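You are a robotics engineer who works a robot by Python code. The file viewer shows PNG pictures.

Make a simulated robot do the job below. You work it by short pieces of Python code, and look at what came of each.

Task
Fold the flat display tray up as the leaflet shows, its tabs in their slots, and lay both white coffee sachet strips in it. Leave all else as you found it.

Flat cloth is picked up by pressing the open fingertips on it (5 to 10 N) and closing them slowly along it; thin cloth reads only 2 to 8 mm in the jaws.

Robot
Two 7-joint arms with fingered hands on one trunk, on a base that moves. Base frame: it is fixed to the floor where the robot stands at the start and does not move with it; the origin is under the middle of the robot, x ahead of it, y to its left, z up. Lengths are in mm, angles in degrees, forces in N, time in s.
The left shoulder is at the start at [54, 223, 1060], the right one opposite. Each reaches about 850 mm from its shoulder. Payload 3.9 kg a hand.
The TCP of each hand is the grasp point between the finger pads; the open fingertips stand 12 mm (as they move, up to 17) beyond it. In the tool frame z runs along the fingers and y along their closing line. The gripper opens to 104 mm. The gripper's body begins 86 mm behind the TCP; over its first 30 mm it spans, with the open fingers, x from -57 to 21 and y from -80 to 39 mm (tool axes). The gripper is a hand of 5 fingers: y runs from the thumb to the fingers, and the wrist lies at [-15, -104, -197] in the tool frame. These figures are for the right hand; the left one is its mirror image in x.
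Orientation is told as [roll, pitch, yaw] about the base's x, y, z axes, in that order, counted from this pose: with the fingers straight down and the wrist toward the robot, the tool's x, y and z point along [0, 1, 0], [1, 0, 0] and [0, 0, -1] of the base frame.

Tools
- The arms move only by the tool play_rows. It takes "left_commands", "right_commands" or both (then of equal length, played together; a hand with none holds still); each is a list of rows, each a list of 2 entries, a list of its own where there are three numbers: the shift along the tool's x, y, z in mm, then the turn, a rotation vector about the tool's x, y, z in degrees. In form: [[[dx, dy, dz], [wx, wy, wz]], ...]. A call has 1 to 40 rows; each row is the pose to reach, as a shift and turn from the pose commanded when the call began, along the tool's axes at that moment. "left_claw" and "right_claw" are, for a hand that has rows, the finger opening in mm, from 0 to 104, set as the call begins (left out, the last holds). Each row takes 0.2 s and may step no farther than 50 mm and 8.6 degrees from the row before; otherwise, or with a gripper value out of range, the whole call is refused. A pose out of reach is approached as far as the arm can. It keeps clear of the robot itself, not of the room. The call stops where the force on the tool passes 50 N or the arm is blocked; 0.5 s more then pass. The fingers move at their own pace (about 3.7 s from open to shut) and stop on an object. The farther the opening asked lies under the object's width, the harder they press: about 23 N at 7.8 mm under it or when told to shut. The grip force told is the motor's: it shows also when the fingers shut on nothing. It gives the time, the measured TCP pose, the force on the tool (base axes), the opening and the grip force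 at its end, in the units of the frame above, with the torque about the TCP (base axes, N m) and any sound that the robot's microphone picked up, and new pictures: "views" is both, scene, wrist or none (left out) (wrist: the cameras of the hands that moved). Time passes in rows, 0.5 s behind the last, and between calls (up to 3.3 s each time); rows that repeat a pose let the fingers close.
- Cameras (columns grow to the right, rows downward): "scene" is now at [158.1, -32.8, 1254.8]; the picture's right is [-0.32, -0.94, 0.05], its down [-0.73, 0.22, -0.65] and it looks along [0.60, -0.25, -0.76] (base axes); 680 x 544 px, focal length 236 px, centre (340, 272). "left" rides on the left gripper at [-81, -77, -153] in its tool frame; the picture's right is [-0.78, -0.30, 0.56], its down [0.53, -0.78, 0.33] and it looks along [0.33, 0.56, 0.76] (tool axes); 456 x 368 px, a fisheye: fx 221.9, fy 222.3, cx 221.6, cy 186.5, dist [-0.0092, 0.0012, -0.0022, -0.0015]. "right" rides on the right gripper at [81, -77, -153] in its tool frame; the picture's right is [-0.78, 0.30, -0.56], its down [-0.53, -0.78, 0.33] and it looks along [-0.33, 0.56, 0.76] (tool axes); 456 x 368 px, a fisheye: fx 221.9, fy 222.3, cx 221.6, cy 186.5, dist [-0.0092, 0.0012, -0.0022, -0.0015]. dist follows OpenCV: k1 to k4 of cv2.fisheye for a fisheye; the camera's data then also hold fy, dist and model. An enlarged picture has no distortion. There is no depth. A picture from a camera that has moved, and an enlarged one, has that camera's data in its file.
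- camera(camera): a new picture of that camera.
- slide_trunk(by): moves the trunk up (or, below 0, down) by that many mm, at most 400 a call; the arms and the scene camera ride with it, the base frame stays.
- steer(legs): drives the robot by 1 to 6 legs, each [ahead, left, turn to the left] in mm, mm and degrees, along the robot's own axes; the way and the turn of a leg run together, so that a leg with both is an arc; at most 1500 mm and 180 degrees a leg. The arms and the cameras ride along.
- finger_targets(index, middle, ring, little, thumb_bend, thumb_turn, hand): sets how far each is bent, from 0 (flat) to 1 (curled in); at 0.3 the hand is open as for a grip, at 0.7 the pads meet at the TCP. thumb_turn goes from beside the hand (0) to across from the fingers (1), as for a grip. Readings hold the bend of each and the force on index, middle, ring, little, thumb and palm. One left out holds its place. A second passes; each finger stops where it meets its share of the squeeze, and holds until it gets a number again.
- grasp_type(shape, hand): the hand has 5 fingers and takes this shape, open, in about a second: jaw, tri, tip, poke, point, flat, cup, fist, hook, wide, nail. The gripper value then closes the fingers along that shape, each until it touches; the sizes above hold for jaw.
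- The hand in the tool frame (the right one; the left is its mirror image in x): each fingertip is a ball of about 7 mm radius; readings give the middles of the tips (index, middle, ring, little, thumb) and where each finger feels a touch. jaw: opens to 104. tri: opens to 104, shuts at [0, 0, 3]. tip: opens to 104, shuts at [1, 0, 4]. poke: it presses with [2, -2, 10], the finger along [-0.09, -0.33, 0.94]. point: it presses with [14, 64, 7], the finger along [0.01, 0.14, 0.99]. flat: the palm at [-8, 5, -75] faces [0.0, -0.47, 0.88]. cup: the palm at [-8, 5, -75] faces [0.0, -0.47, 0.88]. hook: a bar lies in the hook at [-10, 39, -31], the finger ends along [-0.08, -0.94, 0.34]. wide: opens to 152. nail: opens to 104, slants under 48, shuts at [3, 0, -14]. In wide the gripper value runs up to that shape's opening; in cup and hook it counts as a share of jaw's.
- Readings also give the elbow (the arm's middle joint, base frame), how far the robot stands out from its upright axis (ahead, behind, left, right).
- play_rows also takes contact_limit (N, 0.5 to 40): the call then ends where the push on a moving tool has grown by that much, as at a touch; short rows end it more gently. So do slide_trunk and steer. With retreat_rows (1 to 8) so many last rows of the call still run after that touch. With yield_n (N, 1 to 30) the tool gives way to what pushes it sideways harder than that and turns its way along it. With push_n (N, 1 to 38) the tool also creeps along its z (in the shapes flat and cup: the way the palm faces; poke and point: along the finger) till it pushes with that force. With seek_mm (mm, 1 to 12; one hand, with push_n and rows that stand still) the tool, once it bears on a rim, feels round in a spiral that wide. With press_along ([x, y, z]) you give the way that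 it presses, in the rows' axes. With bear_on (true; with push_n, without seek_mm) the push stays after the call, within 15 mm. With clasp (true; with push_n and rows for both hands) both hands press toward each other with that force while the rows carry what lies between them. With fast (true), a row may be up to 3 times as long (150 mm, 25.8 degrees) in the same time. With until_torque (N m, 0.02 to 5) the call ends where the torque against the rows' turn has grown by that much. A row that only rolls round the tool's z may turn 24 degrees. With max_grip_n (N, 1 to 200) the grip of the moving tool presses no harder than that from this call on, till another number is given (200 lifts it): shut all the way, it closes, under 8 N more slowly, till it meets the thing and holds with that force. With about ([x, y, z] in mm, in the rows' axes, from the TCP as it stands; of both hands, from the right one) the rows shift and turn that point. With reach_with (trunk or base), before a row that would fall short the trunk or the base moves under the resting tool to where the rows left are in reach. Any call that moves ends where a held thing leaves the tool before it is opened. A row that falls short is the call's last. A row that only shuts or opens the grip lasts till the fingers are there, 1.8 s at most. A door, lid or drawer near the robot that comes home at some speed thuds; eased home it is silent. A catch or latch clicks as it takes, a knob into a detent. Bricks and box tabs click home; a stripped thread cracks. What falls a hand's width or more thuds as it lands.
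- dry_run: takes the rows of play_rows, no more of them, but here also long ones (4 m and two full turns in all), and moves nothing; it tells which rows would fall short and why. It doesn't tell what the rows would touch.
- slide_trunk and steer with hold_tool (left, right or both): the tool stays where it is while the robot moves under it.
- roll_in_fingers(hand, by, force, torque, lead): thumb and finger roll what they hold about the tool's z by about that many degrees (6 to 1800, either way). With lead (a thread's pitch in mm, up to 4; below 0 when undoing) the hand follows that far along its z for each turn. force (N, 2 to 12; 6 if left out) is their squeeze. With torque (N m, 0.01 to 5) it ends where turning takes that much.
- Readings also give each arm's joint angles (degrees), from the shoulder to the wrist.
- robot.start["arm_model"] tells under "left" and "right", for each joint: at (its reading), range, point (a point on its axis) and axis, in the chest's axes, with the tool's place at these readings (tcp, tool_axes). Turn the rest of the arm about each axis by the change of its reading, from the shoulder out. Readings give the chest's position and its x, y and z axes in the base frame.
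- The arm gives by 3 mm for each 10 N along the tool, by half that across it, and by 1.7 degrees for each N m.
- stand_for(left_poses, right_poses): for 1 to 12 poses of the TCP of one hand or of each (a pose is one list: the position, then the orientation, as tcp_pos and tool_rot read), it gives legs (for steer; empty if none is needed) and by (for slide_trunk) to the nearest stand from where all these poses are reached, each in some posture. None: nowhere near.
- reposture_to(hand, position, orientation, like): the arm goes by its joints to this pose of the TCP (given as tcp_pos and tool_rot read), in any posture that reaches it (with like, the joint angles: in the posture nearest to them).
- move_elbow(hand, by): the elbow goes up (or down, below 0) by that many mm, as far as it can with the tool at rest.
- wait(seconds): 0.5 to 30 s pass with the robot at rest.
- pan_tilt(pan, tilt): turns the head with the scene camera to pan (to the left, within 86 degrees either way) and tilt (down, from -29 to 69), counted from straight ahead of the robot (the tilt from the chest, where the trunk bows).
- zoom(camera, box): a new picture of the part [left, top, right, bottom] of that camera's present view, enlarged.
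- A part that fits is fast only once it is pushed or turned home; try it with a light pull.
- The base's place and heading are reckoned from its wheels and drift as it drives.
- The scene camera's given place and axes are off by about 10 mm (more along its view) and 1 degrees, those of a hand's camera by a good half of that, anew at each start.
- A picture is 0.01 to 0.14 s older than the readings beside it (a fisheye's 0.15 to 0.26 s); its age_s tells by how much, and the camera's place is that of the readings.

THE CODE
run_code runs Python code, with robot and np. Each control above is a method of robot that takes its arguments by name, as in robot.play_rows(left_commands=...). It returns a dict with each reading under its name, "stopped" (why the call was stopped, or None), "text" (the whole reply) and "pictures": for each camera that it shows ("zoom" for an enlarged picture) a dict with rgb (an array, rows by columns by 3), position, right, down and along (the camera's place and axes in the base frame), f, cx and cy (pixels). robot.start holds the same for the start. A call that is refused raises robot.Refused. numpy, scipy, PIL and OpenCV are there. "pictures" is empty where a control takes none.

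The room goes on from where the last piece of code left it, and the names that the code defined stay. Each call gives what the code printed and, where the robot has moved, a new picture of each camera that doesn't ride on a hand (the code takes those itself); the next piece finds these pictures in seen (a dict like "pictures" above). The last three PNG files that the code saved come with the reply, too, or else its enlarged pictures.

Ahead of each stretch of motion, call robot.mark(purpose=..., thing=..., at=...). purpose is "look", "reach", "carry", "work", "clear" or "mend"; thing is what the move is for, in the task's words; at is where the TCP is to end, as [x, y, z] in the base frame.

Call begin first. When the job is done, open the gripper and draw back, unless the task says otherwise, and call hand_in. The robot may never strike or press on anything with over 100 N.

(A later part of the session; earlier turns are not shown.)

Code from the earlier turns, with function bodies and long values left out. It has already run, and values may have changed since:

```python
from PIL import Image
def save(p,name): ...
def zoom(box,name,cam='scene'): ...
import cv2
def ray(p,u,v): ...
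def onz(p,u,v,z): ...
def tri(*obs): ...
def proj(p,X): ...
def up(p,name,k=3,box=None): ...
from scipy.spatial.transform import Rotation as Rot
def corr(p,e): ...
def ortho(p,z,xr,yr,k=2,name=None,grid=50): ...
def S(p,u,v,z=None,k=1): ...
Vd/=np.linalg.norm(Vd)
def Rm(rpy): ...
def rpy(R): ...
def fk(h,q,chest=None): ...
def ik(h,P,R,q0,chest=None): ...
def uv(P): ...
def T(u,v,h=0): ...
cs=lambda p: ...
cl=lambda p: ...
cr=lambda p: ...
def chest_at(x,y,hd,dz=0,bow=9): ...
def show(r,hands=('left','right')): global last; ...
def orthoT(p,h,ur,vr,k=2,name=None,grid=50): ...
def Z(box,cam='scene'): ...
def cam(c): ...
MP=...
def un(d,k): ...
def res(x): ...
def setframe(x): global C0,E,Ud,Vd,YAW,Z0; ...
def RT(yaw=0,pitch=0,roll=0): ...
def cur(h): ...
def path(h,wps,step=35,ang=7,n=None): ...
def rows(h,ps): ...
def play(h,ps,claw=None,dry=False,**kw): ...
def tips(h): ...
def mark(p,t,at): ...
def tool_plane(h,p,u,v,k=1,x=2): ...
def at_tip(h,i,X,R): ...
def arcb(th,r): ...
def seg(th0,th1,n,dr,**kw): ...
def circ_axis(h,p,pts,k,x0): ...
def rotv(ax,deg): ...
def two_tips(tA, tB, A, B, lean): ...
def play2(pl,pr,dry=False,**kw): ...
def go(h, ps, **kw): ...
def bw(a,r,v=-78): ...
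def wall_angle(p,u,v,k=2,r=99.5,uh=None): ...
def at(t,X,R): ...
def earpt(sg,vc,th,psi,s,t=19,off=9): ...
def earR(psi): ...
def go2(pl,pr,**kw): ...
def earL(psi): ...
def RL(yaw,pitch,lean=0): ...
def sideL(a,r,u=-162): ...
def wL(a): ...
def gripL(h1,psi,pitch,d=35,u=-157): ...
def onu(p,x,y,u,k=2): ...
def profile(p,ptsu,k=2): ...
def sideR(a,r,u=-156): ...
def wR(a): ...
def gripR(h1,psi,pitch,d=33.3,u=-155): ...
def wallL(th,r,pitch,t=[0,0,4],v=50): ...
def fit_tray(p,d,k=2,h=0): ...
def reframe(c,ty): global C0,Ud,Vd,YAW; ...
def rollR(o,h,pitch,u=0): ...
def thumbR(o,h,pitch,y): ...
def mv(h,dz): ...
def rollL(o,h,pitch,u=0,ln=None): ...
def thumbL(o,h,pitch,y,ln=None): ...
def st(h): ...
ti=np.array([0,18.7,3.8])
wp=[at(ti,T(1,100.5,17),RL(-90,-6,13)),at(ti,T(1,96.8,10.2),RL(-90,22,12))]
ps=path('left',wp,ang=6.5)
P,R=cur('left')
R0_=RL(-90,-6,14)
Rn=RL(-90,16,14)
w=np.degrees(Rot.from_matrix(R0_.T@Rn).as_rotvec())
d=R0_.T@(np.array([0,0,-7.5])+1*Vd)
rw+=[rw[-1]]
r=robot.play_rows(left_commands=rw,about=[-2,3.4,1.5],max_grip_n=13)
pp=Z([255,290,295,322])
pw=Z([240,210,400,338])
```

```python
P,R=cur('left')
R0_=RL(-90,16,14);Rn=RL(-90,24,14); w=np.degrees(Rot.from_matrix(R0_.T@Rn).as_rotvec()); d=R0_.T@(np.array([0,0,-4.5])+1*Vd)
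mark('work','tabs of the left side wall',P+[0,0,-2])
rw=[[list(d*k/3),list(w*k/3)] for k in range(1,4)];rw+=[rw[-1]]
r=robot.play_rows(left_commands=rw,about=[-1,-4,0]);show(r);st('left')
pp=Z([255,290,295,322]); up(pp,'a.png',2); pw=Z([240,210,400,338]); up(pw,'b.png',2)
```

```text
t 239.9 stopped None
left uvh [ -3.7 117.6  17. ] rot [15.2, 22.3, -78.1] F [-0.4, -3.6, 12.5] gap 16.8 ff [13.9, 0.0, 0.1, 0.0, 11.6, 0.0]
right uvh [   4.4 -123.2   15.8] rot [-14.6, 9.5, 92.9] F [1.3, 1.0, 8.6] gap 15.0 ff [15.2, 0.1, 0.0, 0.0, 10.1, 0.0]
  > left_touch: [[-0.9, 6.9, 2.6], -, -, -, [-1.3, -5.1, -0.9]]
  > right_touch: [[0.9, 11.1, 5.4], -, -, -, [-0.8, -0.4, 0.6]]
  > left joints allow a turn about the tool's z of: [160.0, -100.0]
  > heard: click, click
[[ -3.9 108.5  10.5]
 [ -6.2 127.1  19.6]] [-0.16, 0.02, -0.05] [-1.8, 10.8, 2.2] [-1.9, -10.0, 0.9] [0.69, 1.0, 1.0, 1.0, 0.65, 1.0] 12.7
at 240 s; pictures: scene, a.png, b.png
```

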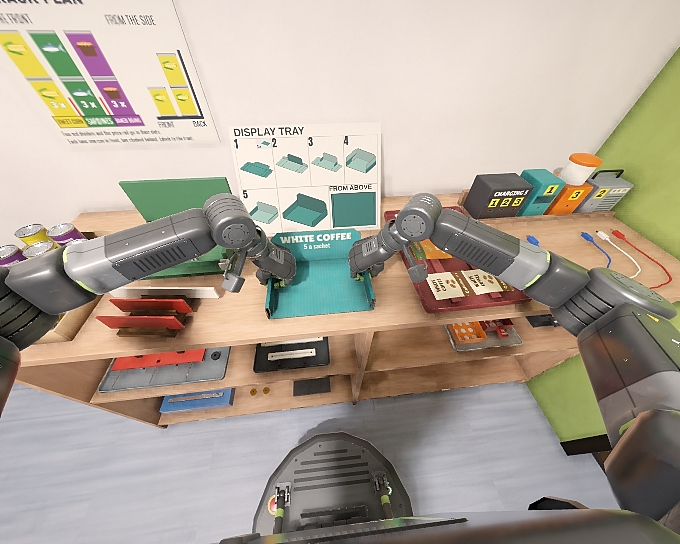

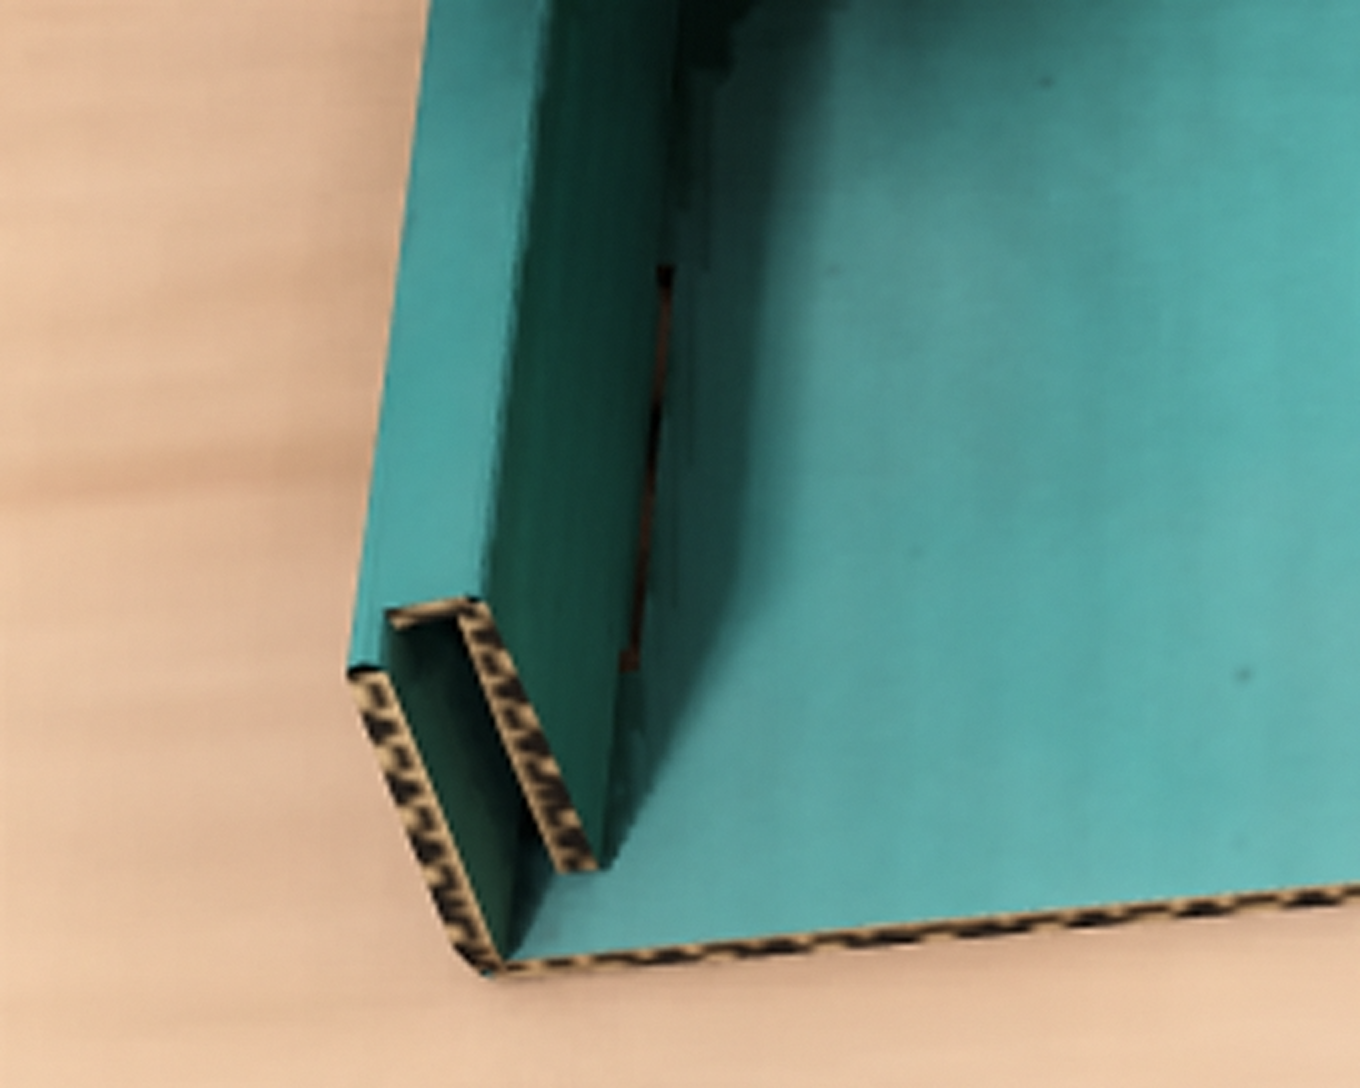

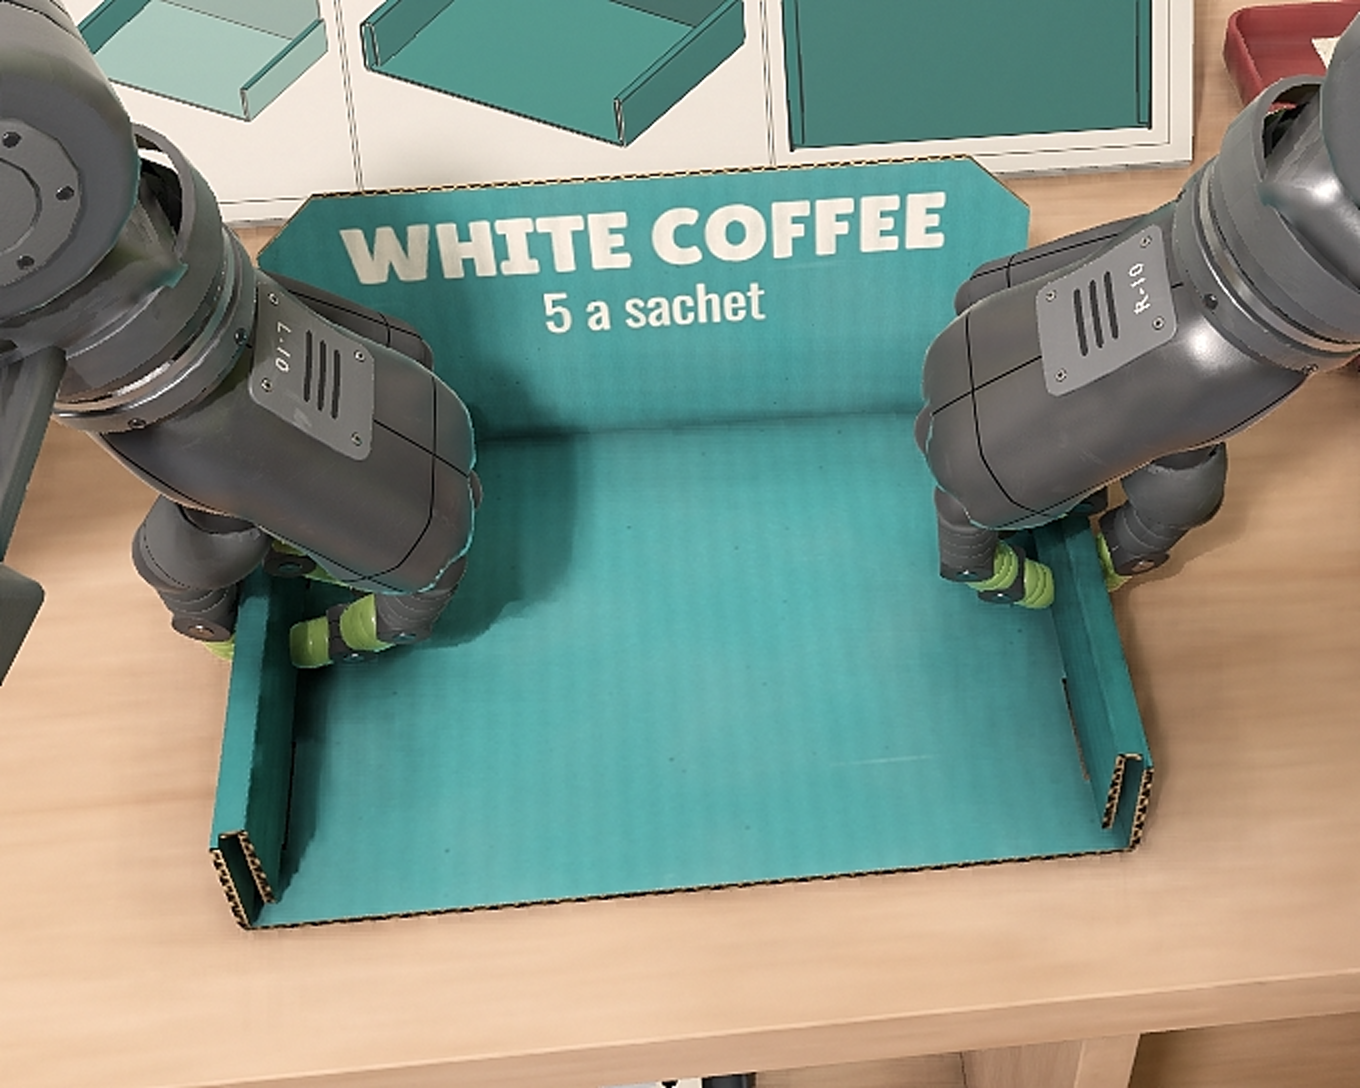

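```python
zs0=Z([385,195,540,319]); up(zs0,'c.png',2)
PL,RL_=cur('left');PR,RR_=cur('right')
pl=[(PL+[0,0,1.5],RL_),(PL+[0,0,4],RL_),(PL+[0,0,9],RL_)]
pr=[(PR+[0,0,1.5]+1*Vd,RR_),(PR+[0,0,4]+3*Vd,RR_),(PR+[0,0,9]+4*Vd,RR_)]
for t in (.33,.66,1):
    pl.append((PL+[0,0,9+42*t],RL(-90,22-16*t,14-4*t)));pr.append((PR+[0,0,9+42*t]+4*Vd,RL(90,10-4*t,14-4*t)))
mark('clear','display tray',pr[-1][0])
go2(pl,pr,left_claw=34,right_claw=34,max_grip_n=200);st('left');st('right')
pa=Z([255,290,295,322]);pb=Z([350,285,390,317]); up({'rgb':np.hstack([pa['rgb'],pb['rgb']])},'a.png',1.3); pw=Z([240,210,400,338]); up(pw,'b.png',2)
```

```text
t 242.3 stopped None
left uvh [ -2.2 121.7  61.5] rot [10.0, 6.6, -82.4] F [0.4, 0.0, -0.3] gap 34.9 ff [0.1, 0.0, 0.1, 0.0, 0.0, 0.1]
right uvh [   3.5 -119.2   59.7] rot [-9.3, 6.3, 95.2] F [0.6, 0.0, -0.1] gap 35.0 ff [0.0, 0.0, 0.1, 0.0, 0.1, 0.0]
  > left joints allow a turn about the tool's z of: [150.0, -180.0]
  > right joints allow a turn about the tool's z of: [180.0, -150.0]
[[ -0.5  98.1  55. ]
 [ -2.9 147.5  61. ]] [0.03, 0.04, 0.0] [0.5, 24.2, 3.9] [-0.6, -25.6, 3.4] [0.56, 0.93, 0.95, 0.96, 0.56, 1.0] 0.0
[[   4.9  -95.3   53.4]
 [   3.3 -144.    59.5]] [-0.02, 0.0, 0.0] [-0.4, 24.5, 3.8] [0.3, -24.6, 2.9] [0.56, 0.93, 0.95, 0.96, 0.56, 1.0] 0.0
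at 242 s; pictures: scene, c.png, a.png, b.png
```

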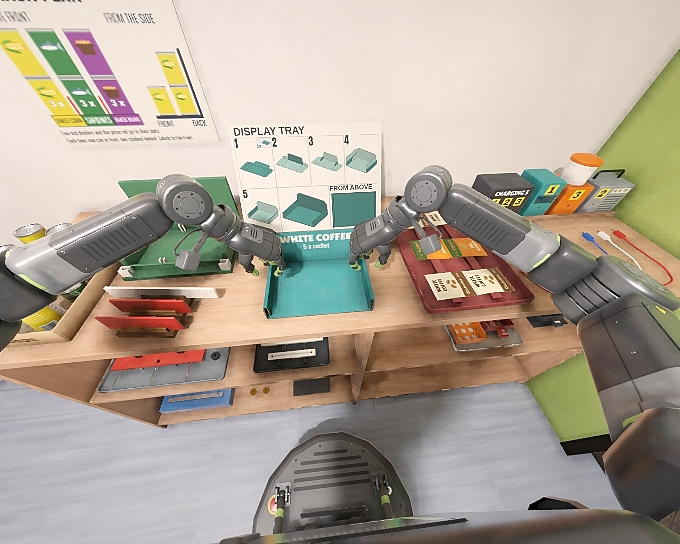

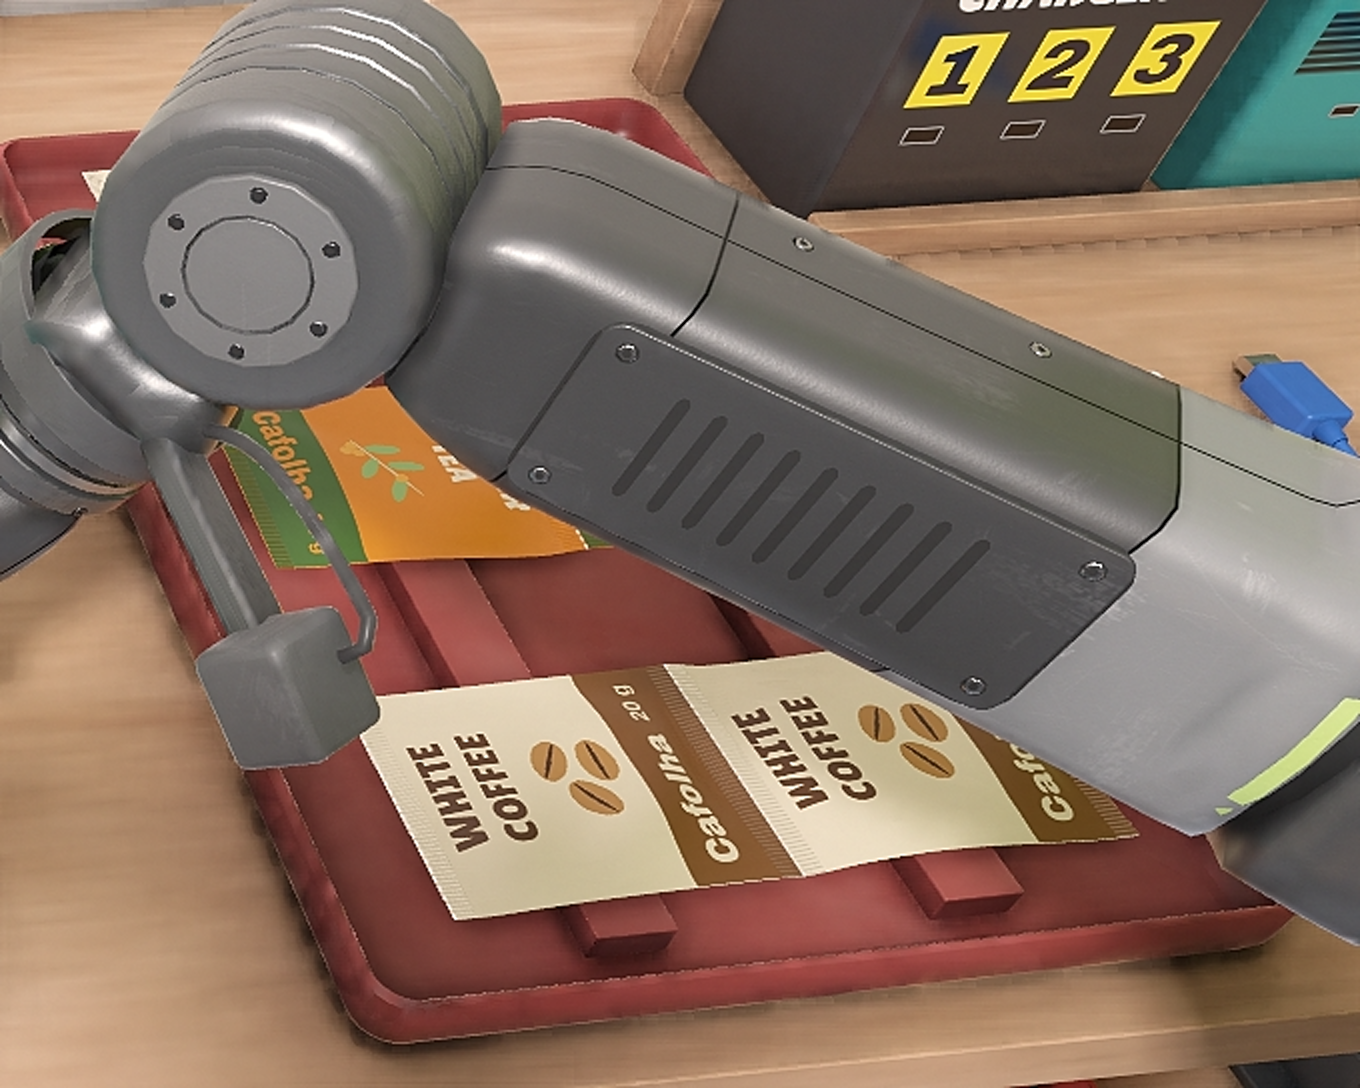

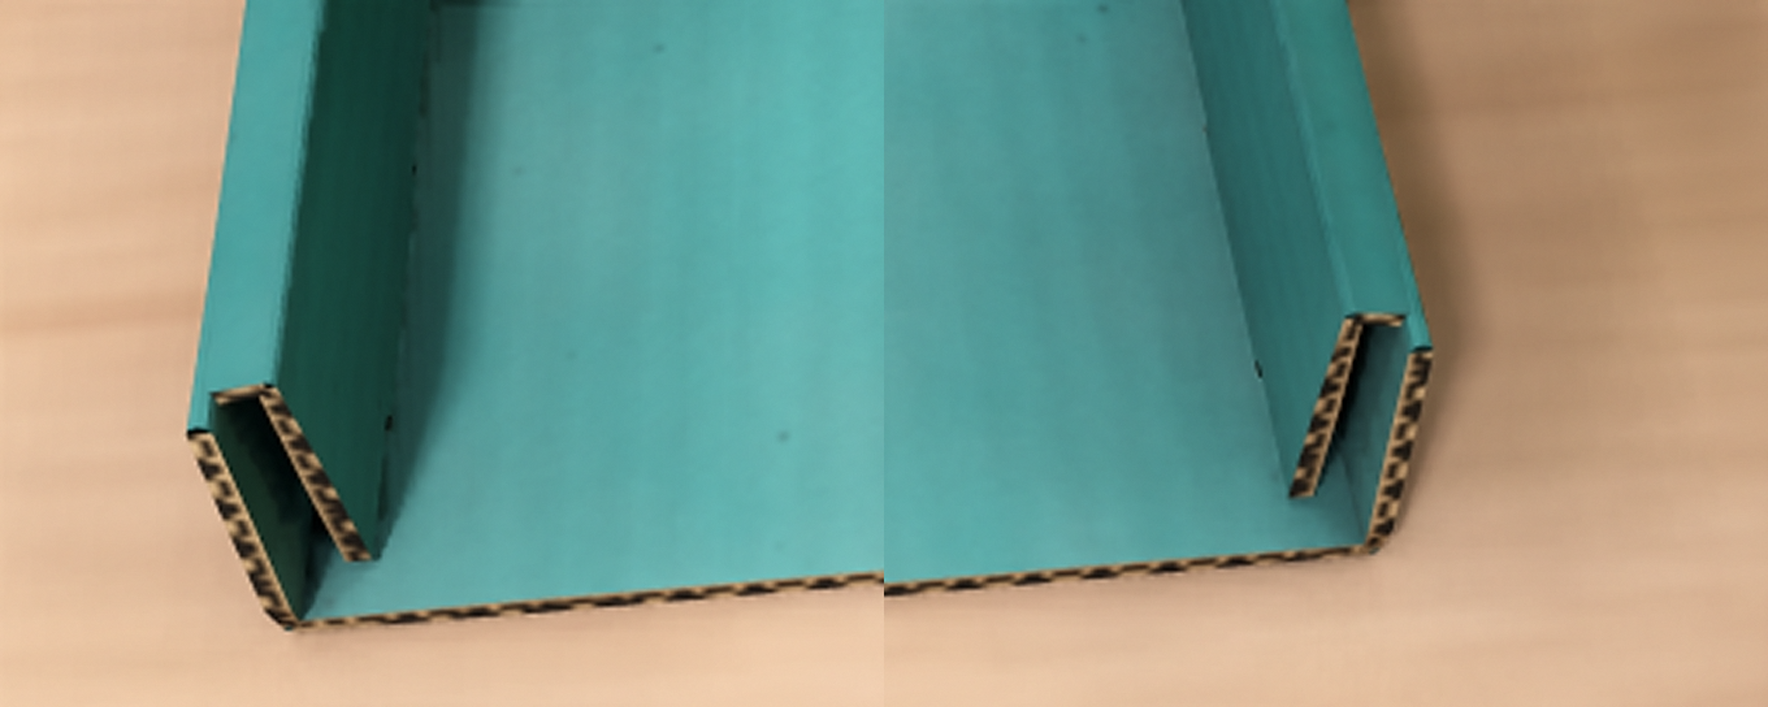

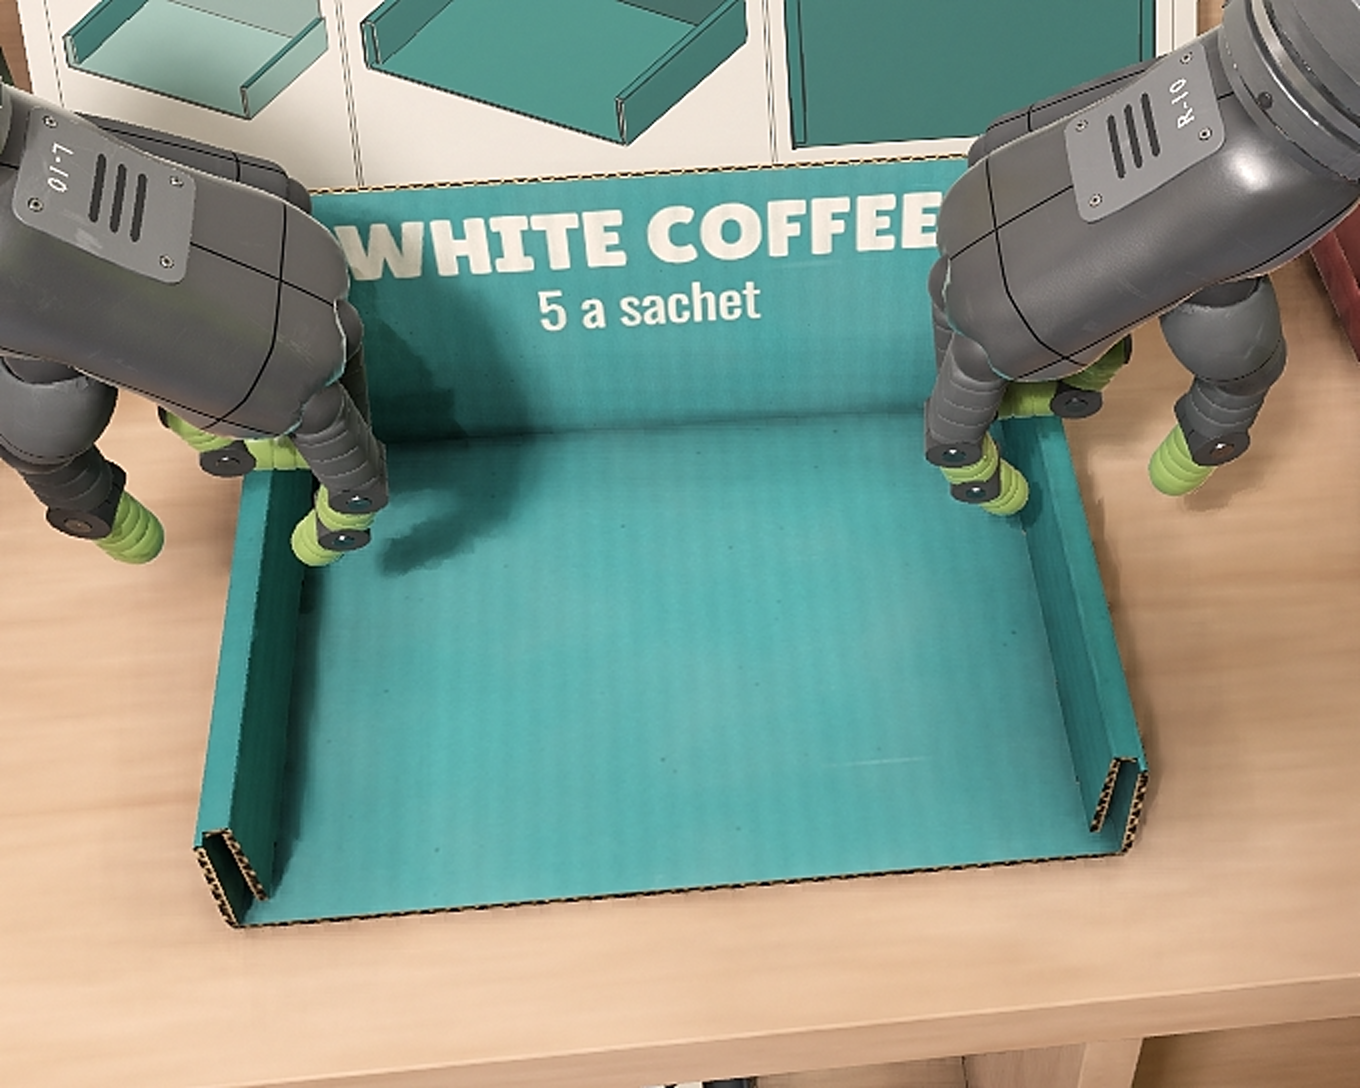

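```python
profile(cs(pa),[(304,617,-89.7),(212,430,-91.3),(214,392,-86.5),(272,385,-86.5),(373,559,-83.7),(347,560,-83.7)],k=1.3)
profile(cs(pb),[(1367-884,545,-89.7),(1408-884,350,-91.3),(1406-884,313,-86.5),(1349-884,313,-86.5),(1289-884,496,-83.7),(1314-884,495,-83.7)],k=1.3)
MP.update({'HL':(-89.7,121.5),'HR':(-89.7,-121.5)})
c,ty=fit_tray(pw,{'HL':(245,922),'HR':(1122,850)})
zs=Z([385,195,540,319]); up(zs,'a.png',2)
up(cam('left'),'b.png',3)
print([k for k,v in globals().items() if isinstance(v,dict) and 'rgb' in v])
```

```text
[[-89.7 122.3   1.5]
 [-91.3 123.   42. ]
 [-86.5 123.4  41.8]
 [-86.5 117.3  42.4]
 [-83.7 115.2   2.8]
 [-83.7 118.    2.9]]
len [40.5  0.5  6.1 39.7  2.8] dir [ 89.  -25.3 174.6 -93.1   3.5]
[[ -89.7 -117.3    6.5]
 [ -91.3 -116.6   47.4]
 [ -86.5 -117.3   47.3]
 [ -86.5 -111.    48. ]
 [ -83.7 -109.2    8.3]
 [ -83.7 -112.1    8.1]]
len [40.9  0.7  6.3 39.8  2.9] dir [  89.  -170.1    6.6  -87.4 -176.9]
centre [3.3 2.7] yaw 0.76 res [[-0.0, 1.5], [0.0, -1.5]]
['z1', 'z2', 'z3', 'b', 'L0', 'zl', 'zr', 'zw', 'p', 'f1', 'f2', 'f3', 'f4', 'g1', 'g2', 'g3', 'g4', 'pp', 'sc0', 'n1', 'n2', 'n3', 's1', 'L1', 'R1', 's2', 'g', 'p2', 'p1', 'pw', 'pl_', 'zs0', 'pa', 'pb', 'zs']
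at 242 s; pictures: a.png, b.png
```

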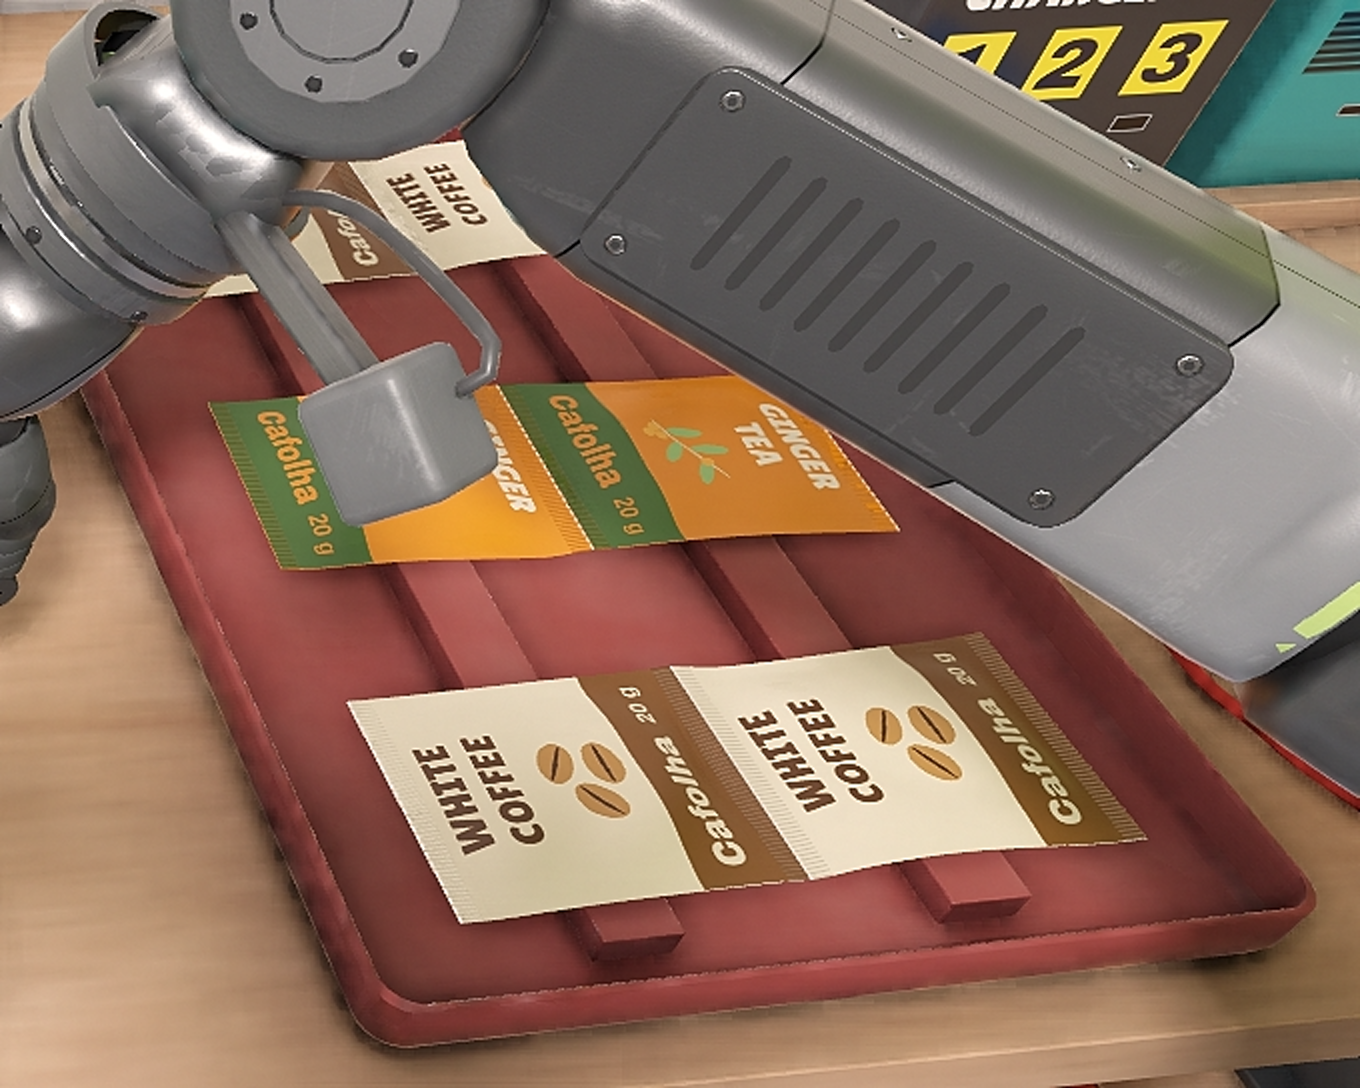

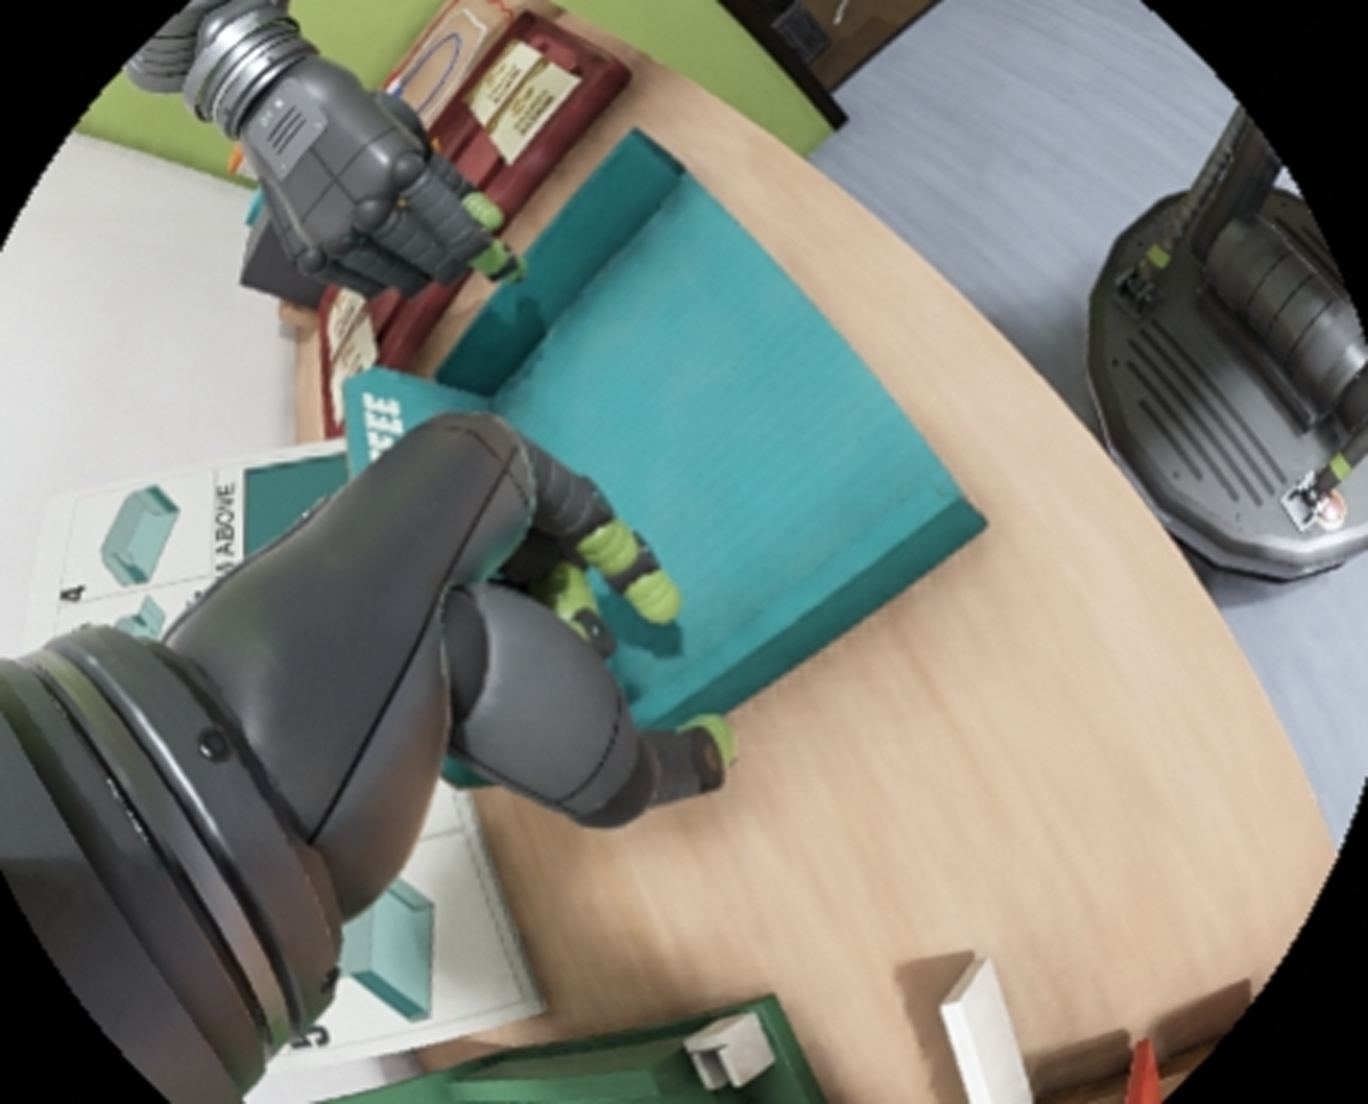

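```python
reframe(c,ty)
tI=np.array([0,24.3,3.9])
def prs(s,v,h,pitch): return at(tI,T(-5,s*v,h),RL(-90*s,pitch,6))
ks=[(105,56,1),(113,55,-4),(117.5,52,-8),(117.5,47,-10),(117.5,42,-10),(117.5,38,-10)]
pl=[prs(1,*k) for k in ks];pr=[prs(-1,k[0]+.5,*k[1:]) for k in ks]
mark('work','tabs of both side walls',pr[-1][0])
go2(pl,pr);st('left');st('right')
pa=Z([255,290,295,322]);pb=Z([350,285,390,317]); up({'rgb':np.hstack([pa['rgb'],pb['rgb']])},'a.png',1.3); pw=Z([240,210,400,338]); up(pw,'b.png',2)
zs1=Z([385,195,540,319]); up(zs1,'c.png',2)
```

```text
t 243.9 stopped None
left uvh [ -6.3 140.9  46.8] rot [6.3, -11.0, -84.1] F [-0.2, -0.7, 15.0] gap 36.3 ff [16.2, 0.0, 0.0, 0.0, 0.0, 0.1]
right uvh [  -5.3 -140.3   46.6] rot [-6.7, -10.8, 98.1] F [-0.5, -1.5, 15.9] gap 36.3 ff [15.2, 0.1, 0.0, 0.0, 0.0, 0.0]
  > left_touch: [[-0.3, 25.0, 9.6], -, -, -, -]
  > right_touch: [[0.0, 23.7, 8.4], -, -, -, -]
  > left joints allow a turn about the tool's z of: [130.0, -200.0]
  > right joints allow a turn about the tool's z of: [200.0, -130.0]
[[ -5.3 115.9  47.5]
 [ -6.1 165.3  38.6]] [-0.42, -0.03, -0.03] [1.0, 24.6, 4.2] [-0.6, -25.6, 3.4] [0.55, 0.93, 0.95, 0.96, 0.56, 1.0] 0.0
[[  -4.9 -115.5   47.6]
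 [  -4.7 -163.9   39.2]] [0.34, 0.04, 0.03] [-0.4, 24.5, 3.8] [0.3, -24.6, 2.9] [0.56, 0.93, 0.95, 0.96, 0.56, 1.0] 0.0
at 244 s; pictures: scene, a.png, b.png, c.png
```

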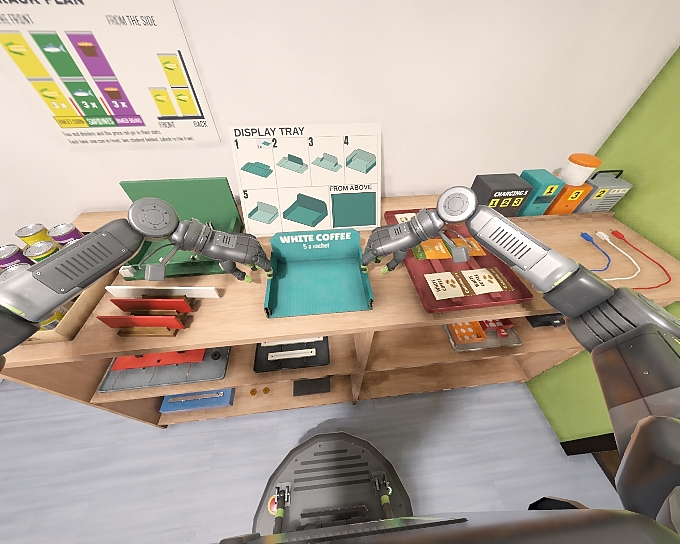

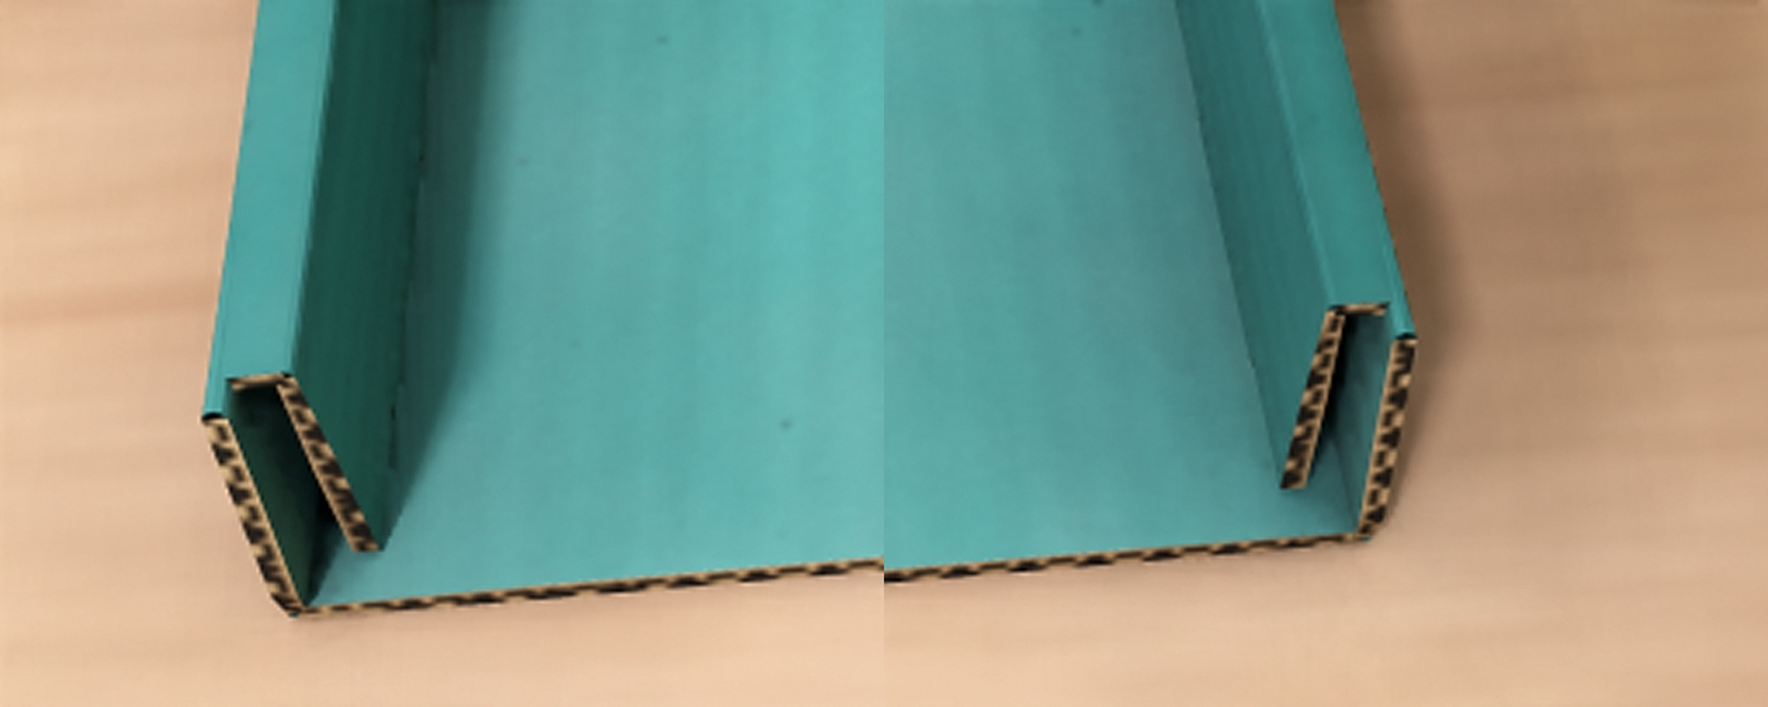

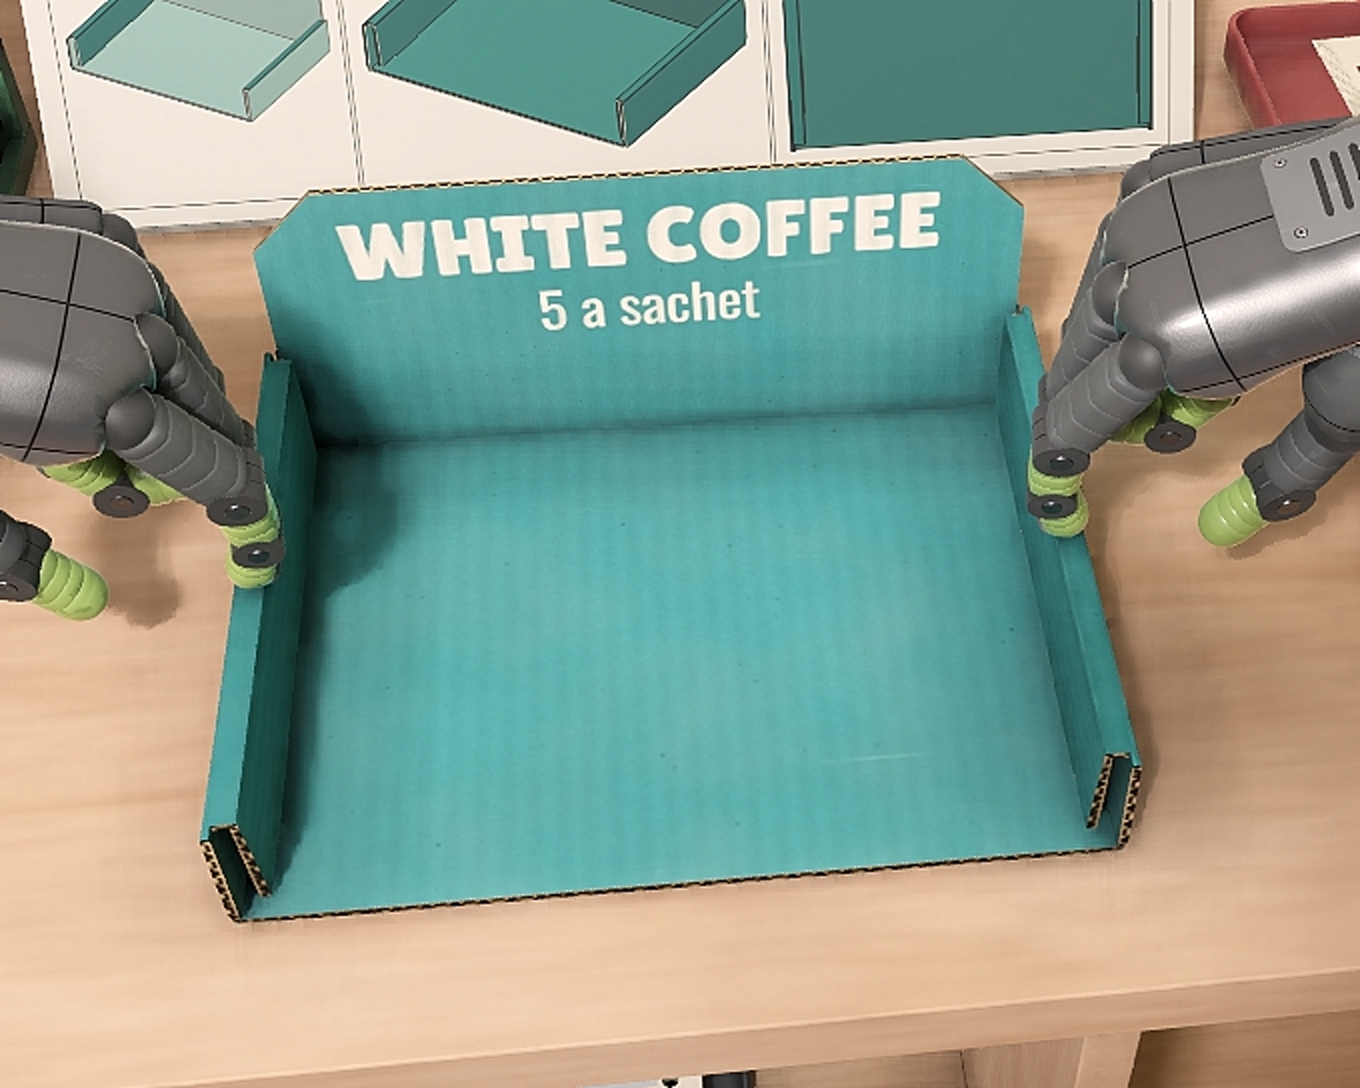

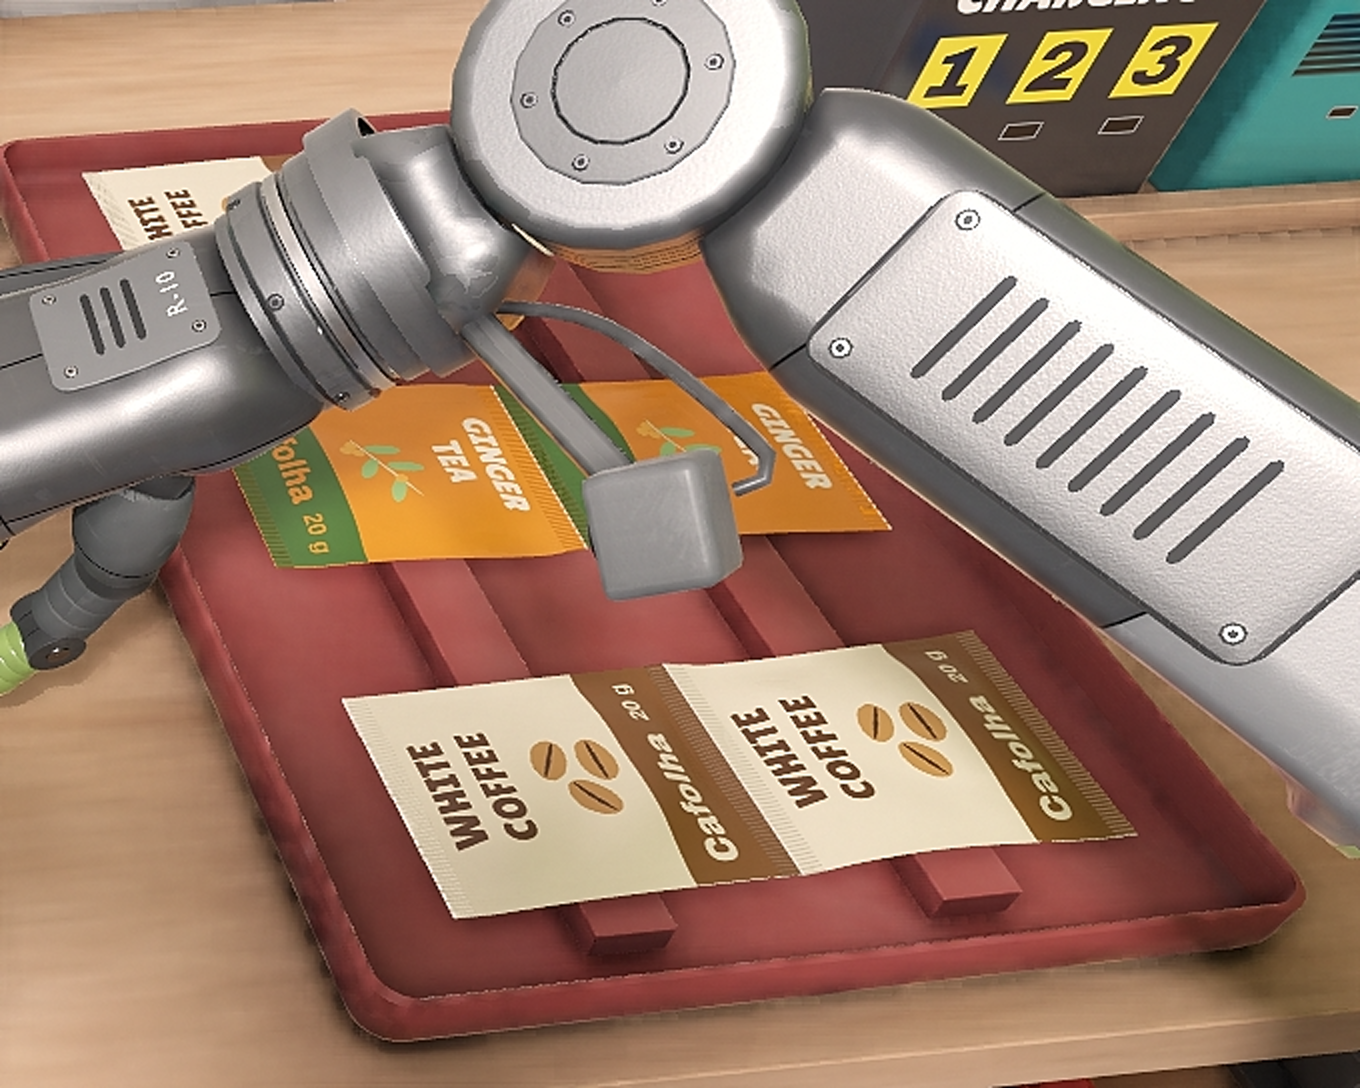

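```python
names=['z1','z3','zl','zr','zw','f1','f2','f3','f4','g1','g2','g3','g4','n1','n2','n3','s2','sc0']
ims=[]
for n in names:
    im=cv2.resize(np.asarray(globals()[n]['rgb']).astype('uint8'),(272,218));cv2.putText(im,n,(5,20),0,.7,(255,0,0),2);ims.append(im)
Image.fromarray(np.vstack([np.hstack(ims[i:i+6]) for i in range(0,18,6)])).save('a.png')
Lc=cam('left');Rc=cam('right');up({'rgb':np.hstack([Lc['rgb'],Rc['rgb']])},'b.png',1.8)
```

```text
at 244 s; pictures: a.png, b.png
```

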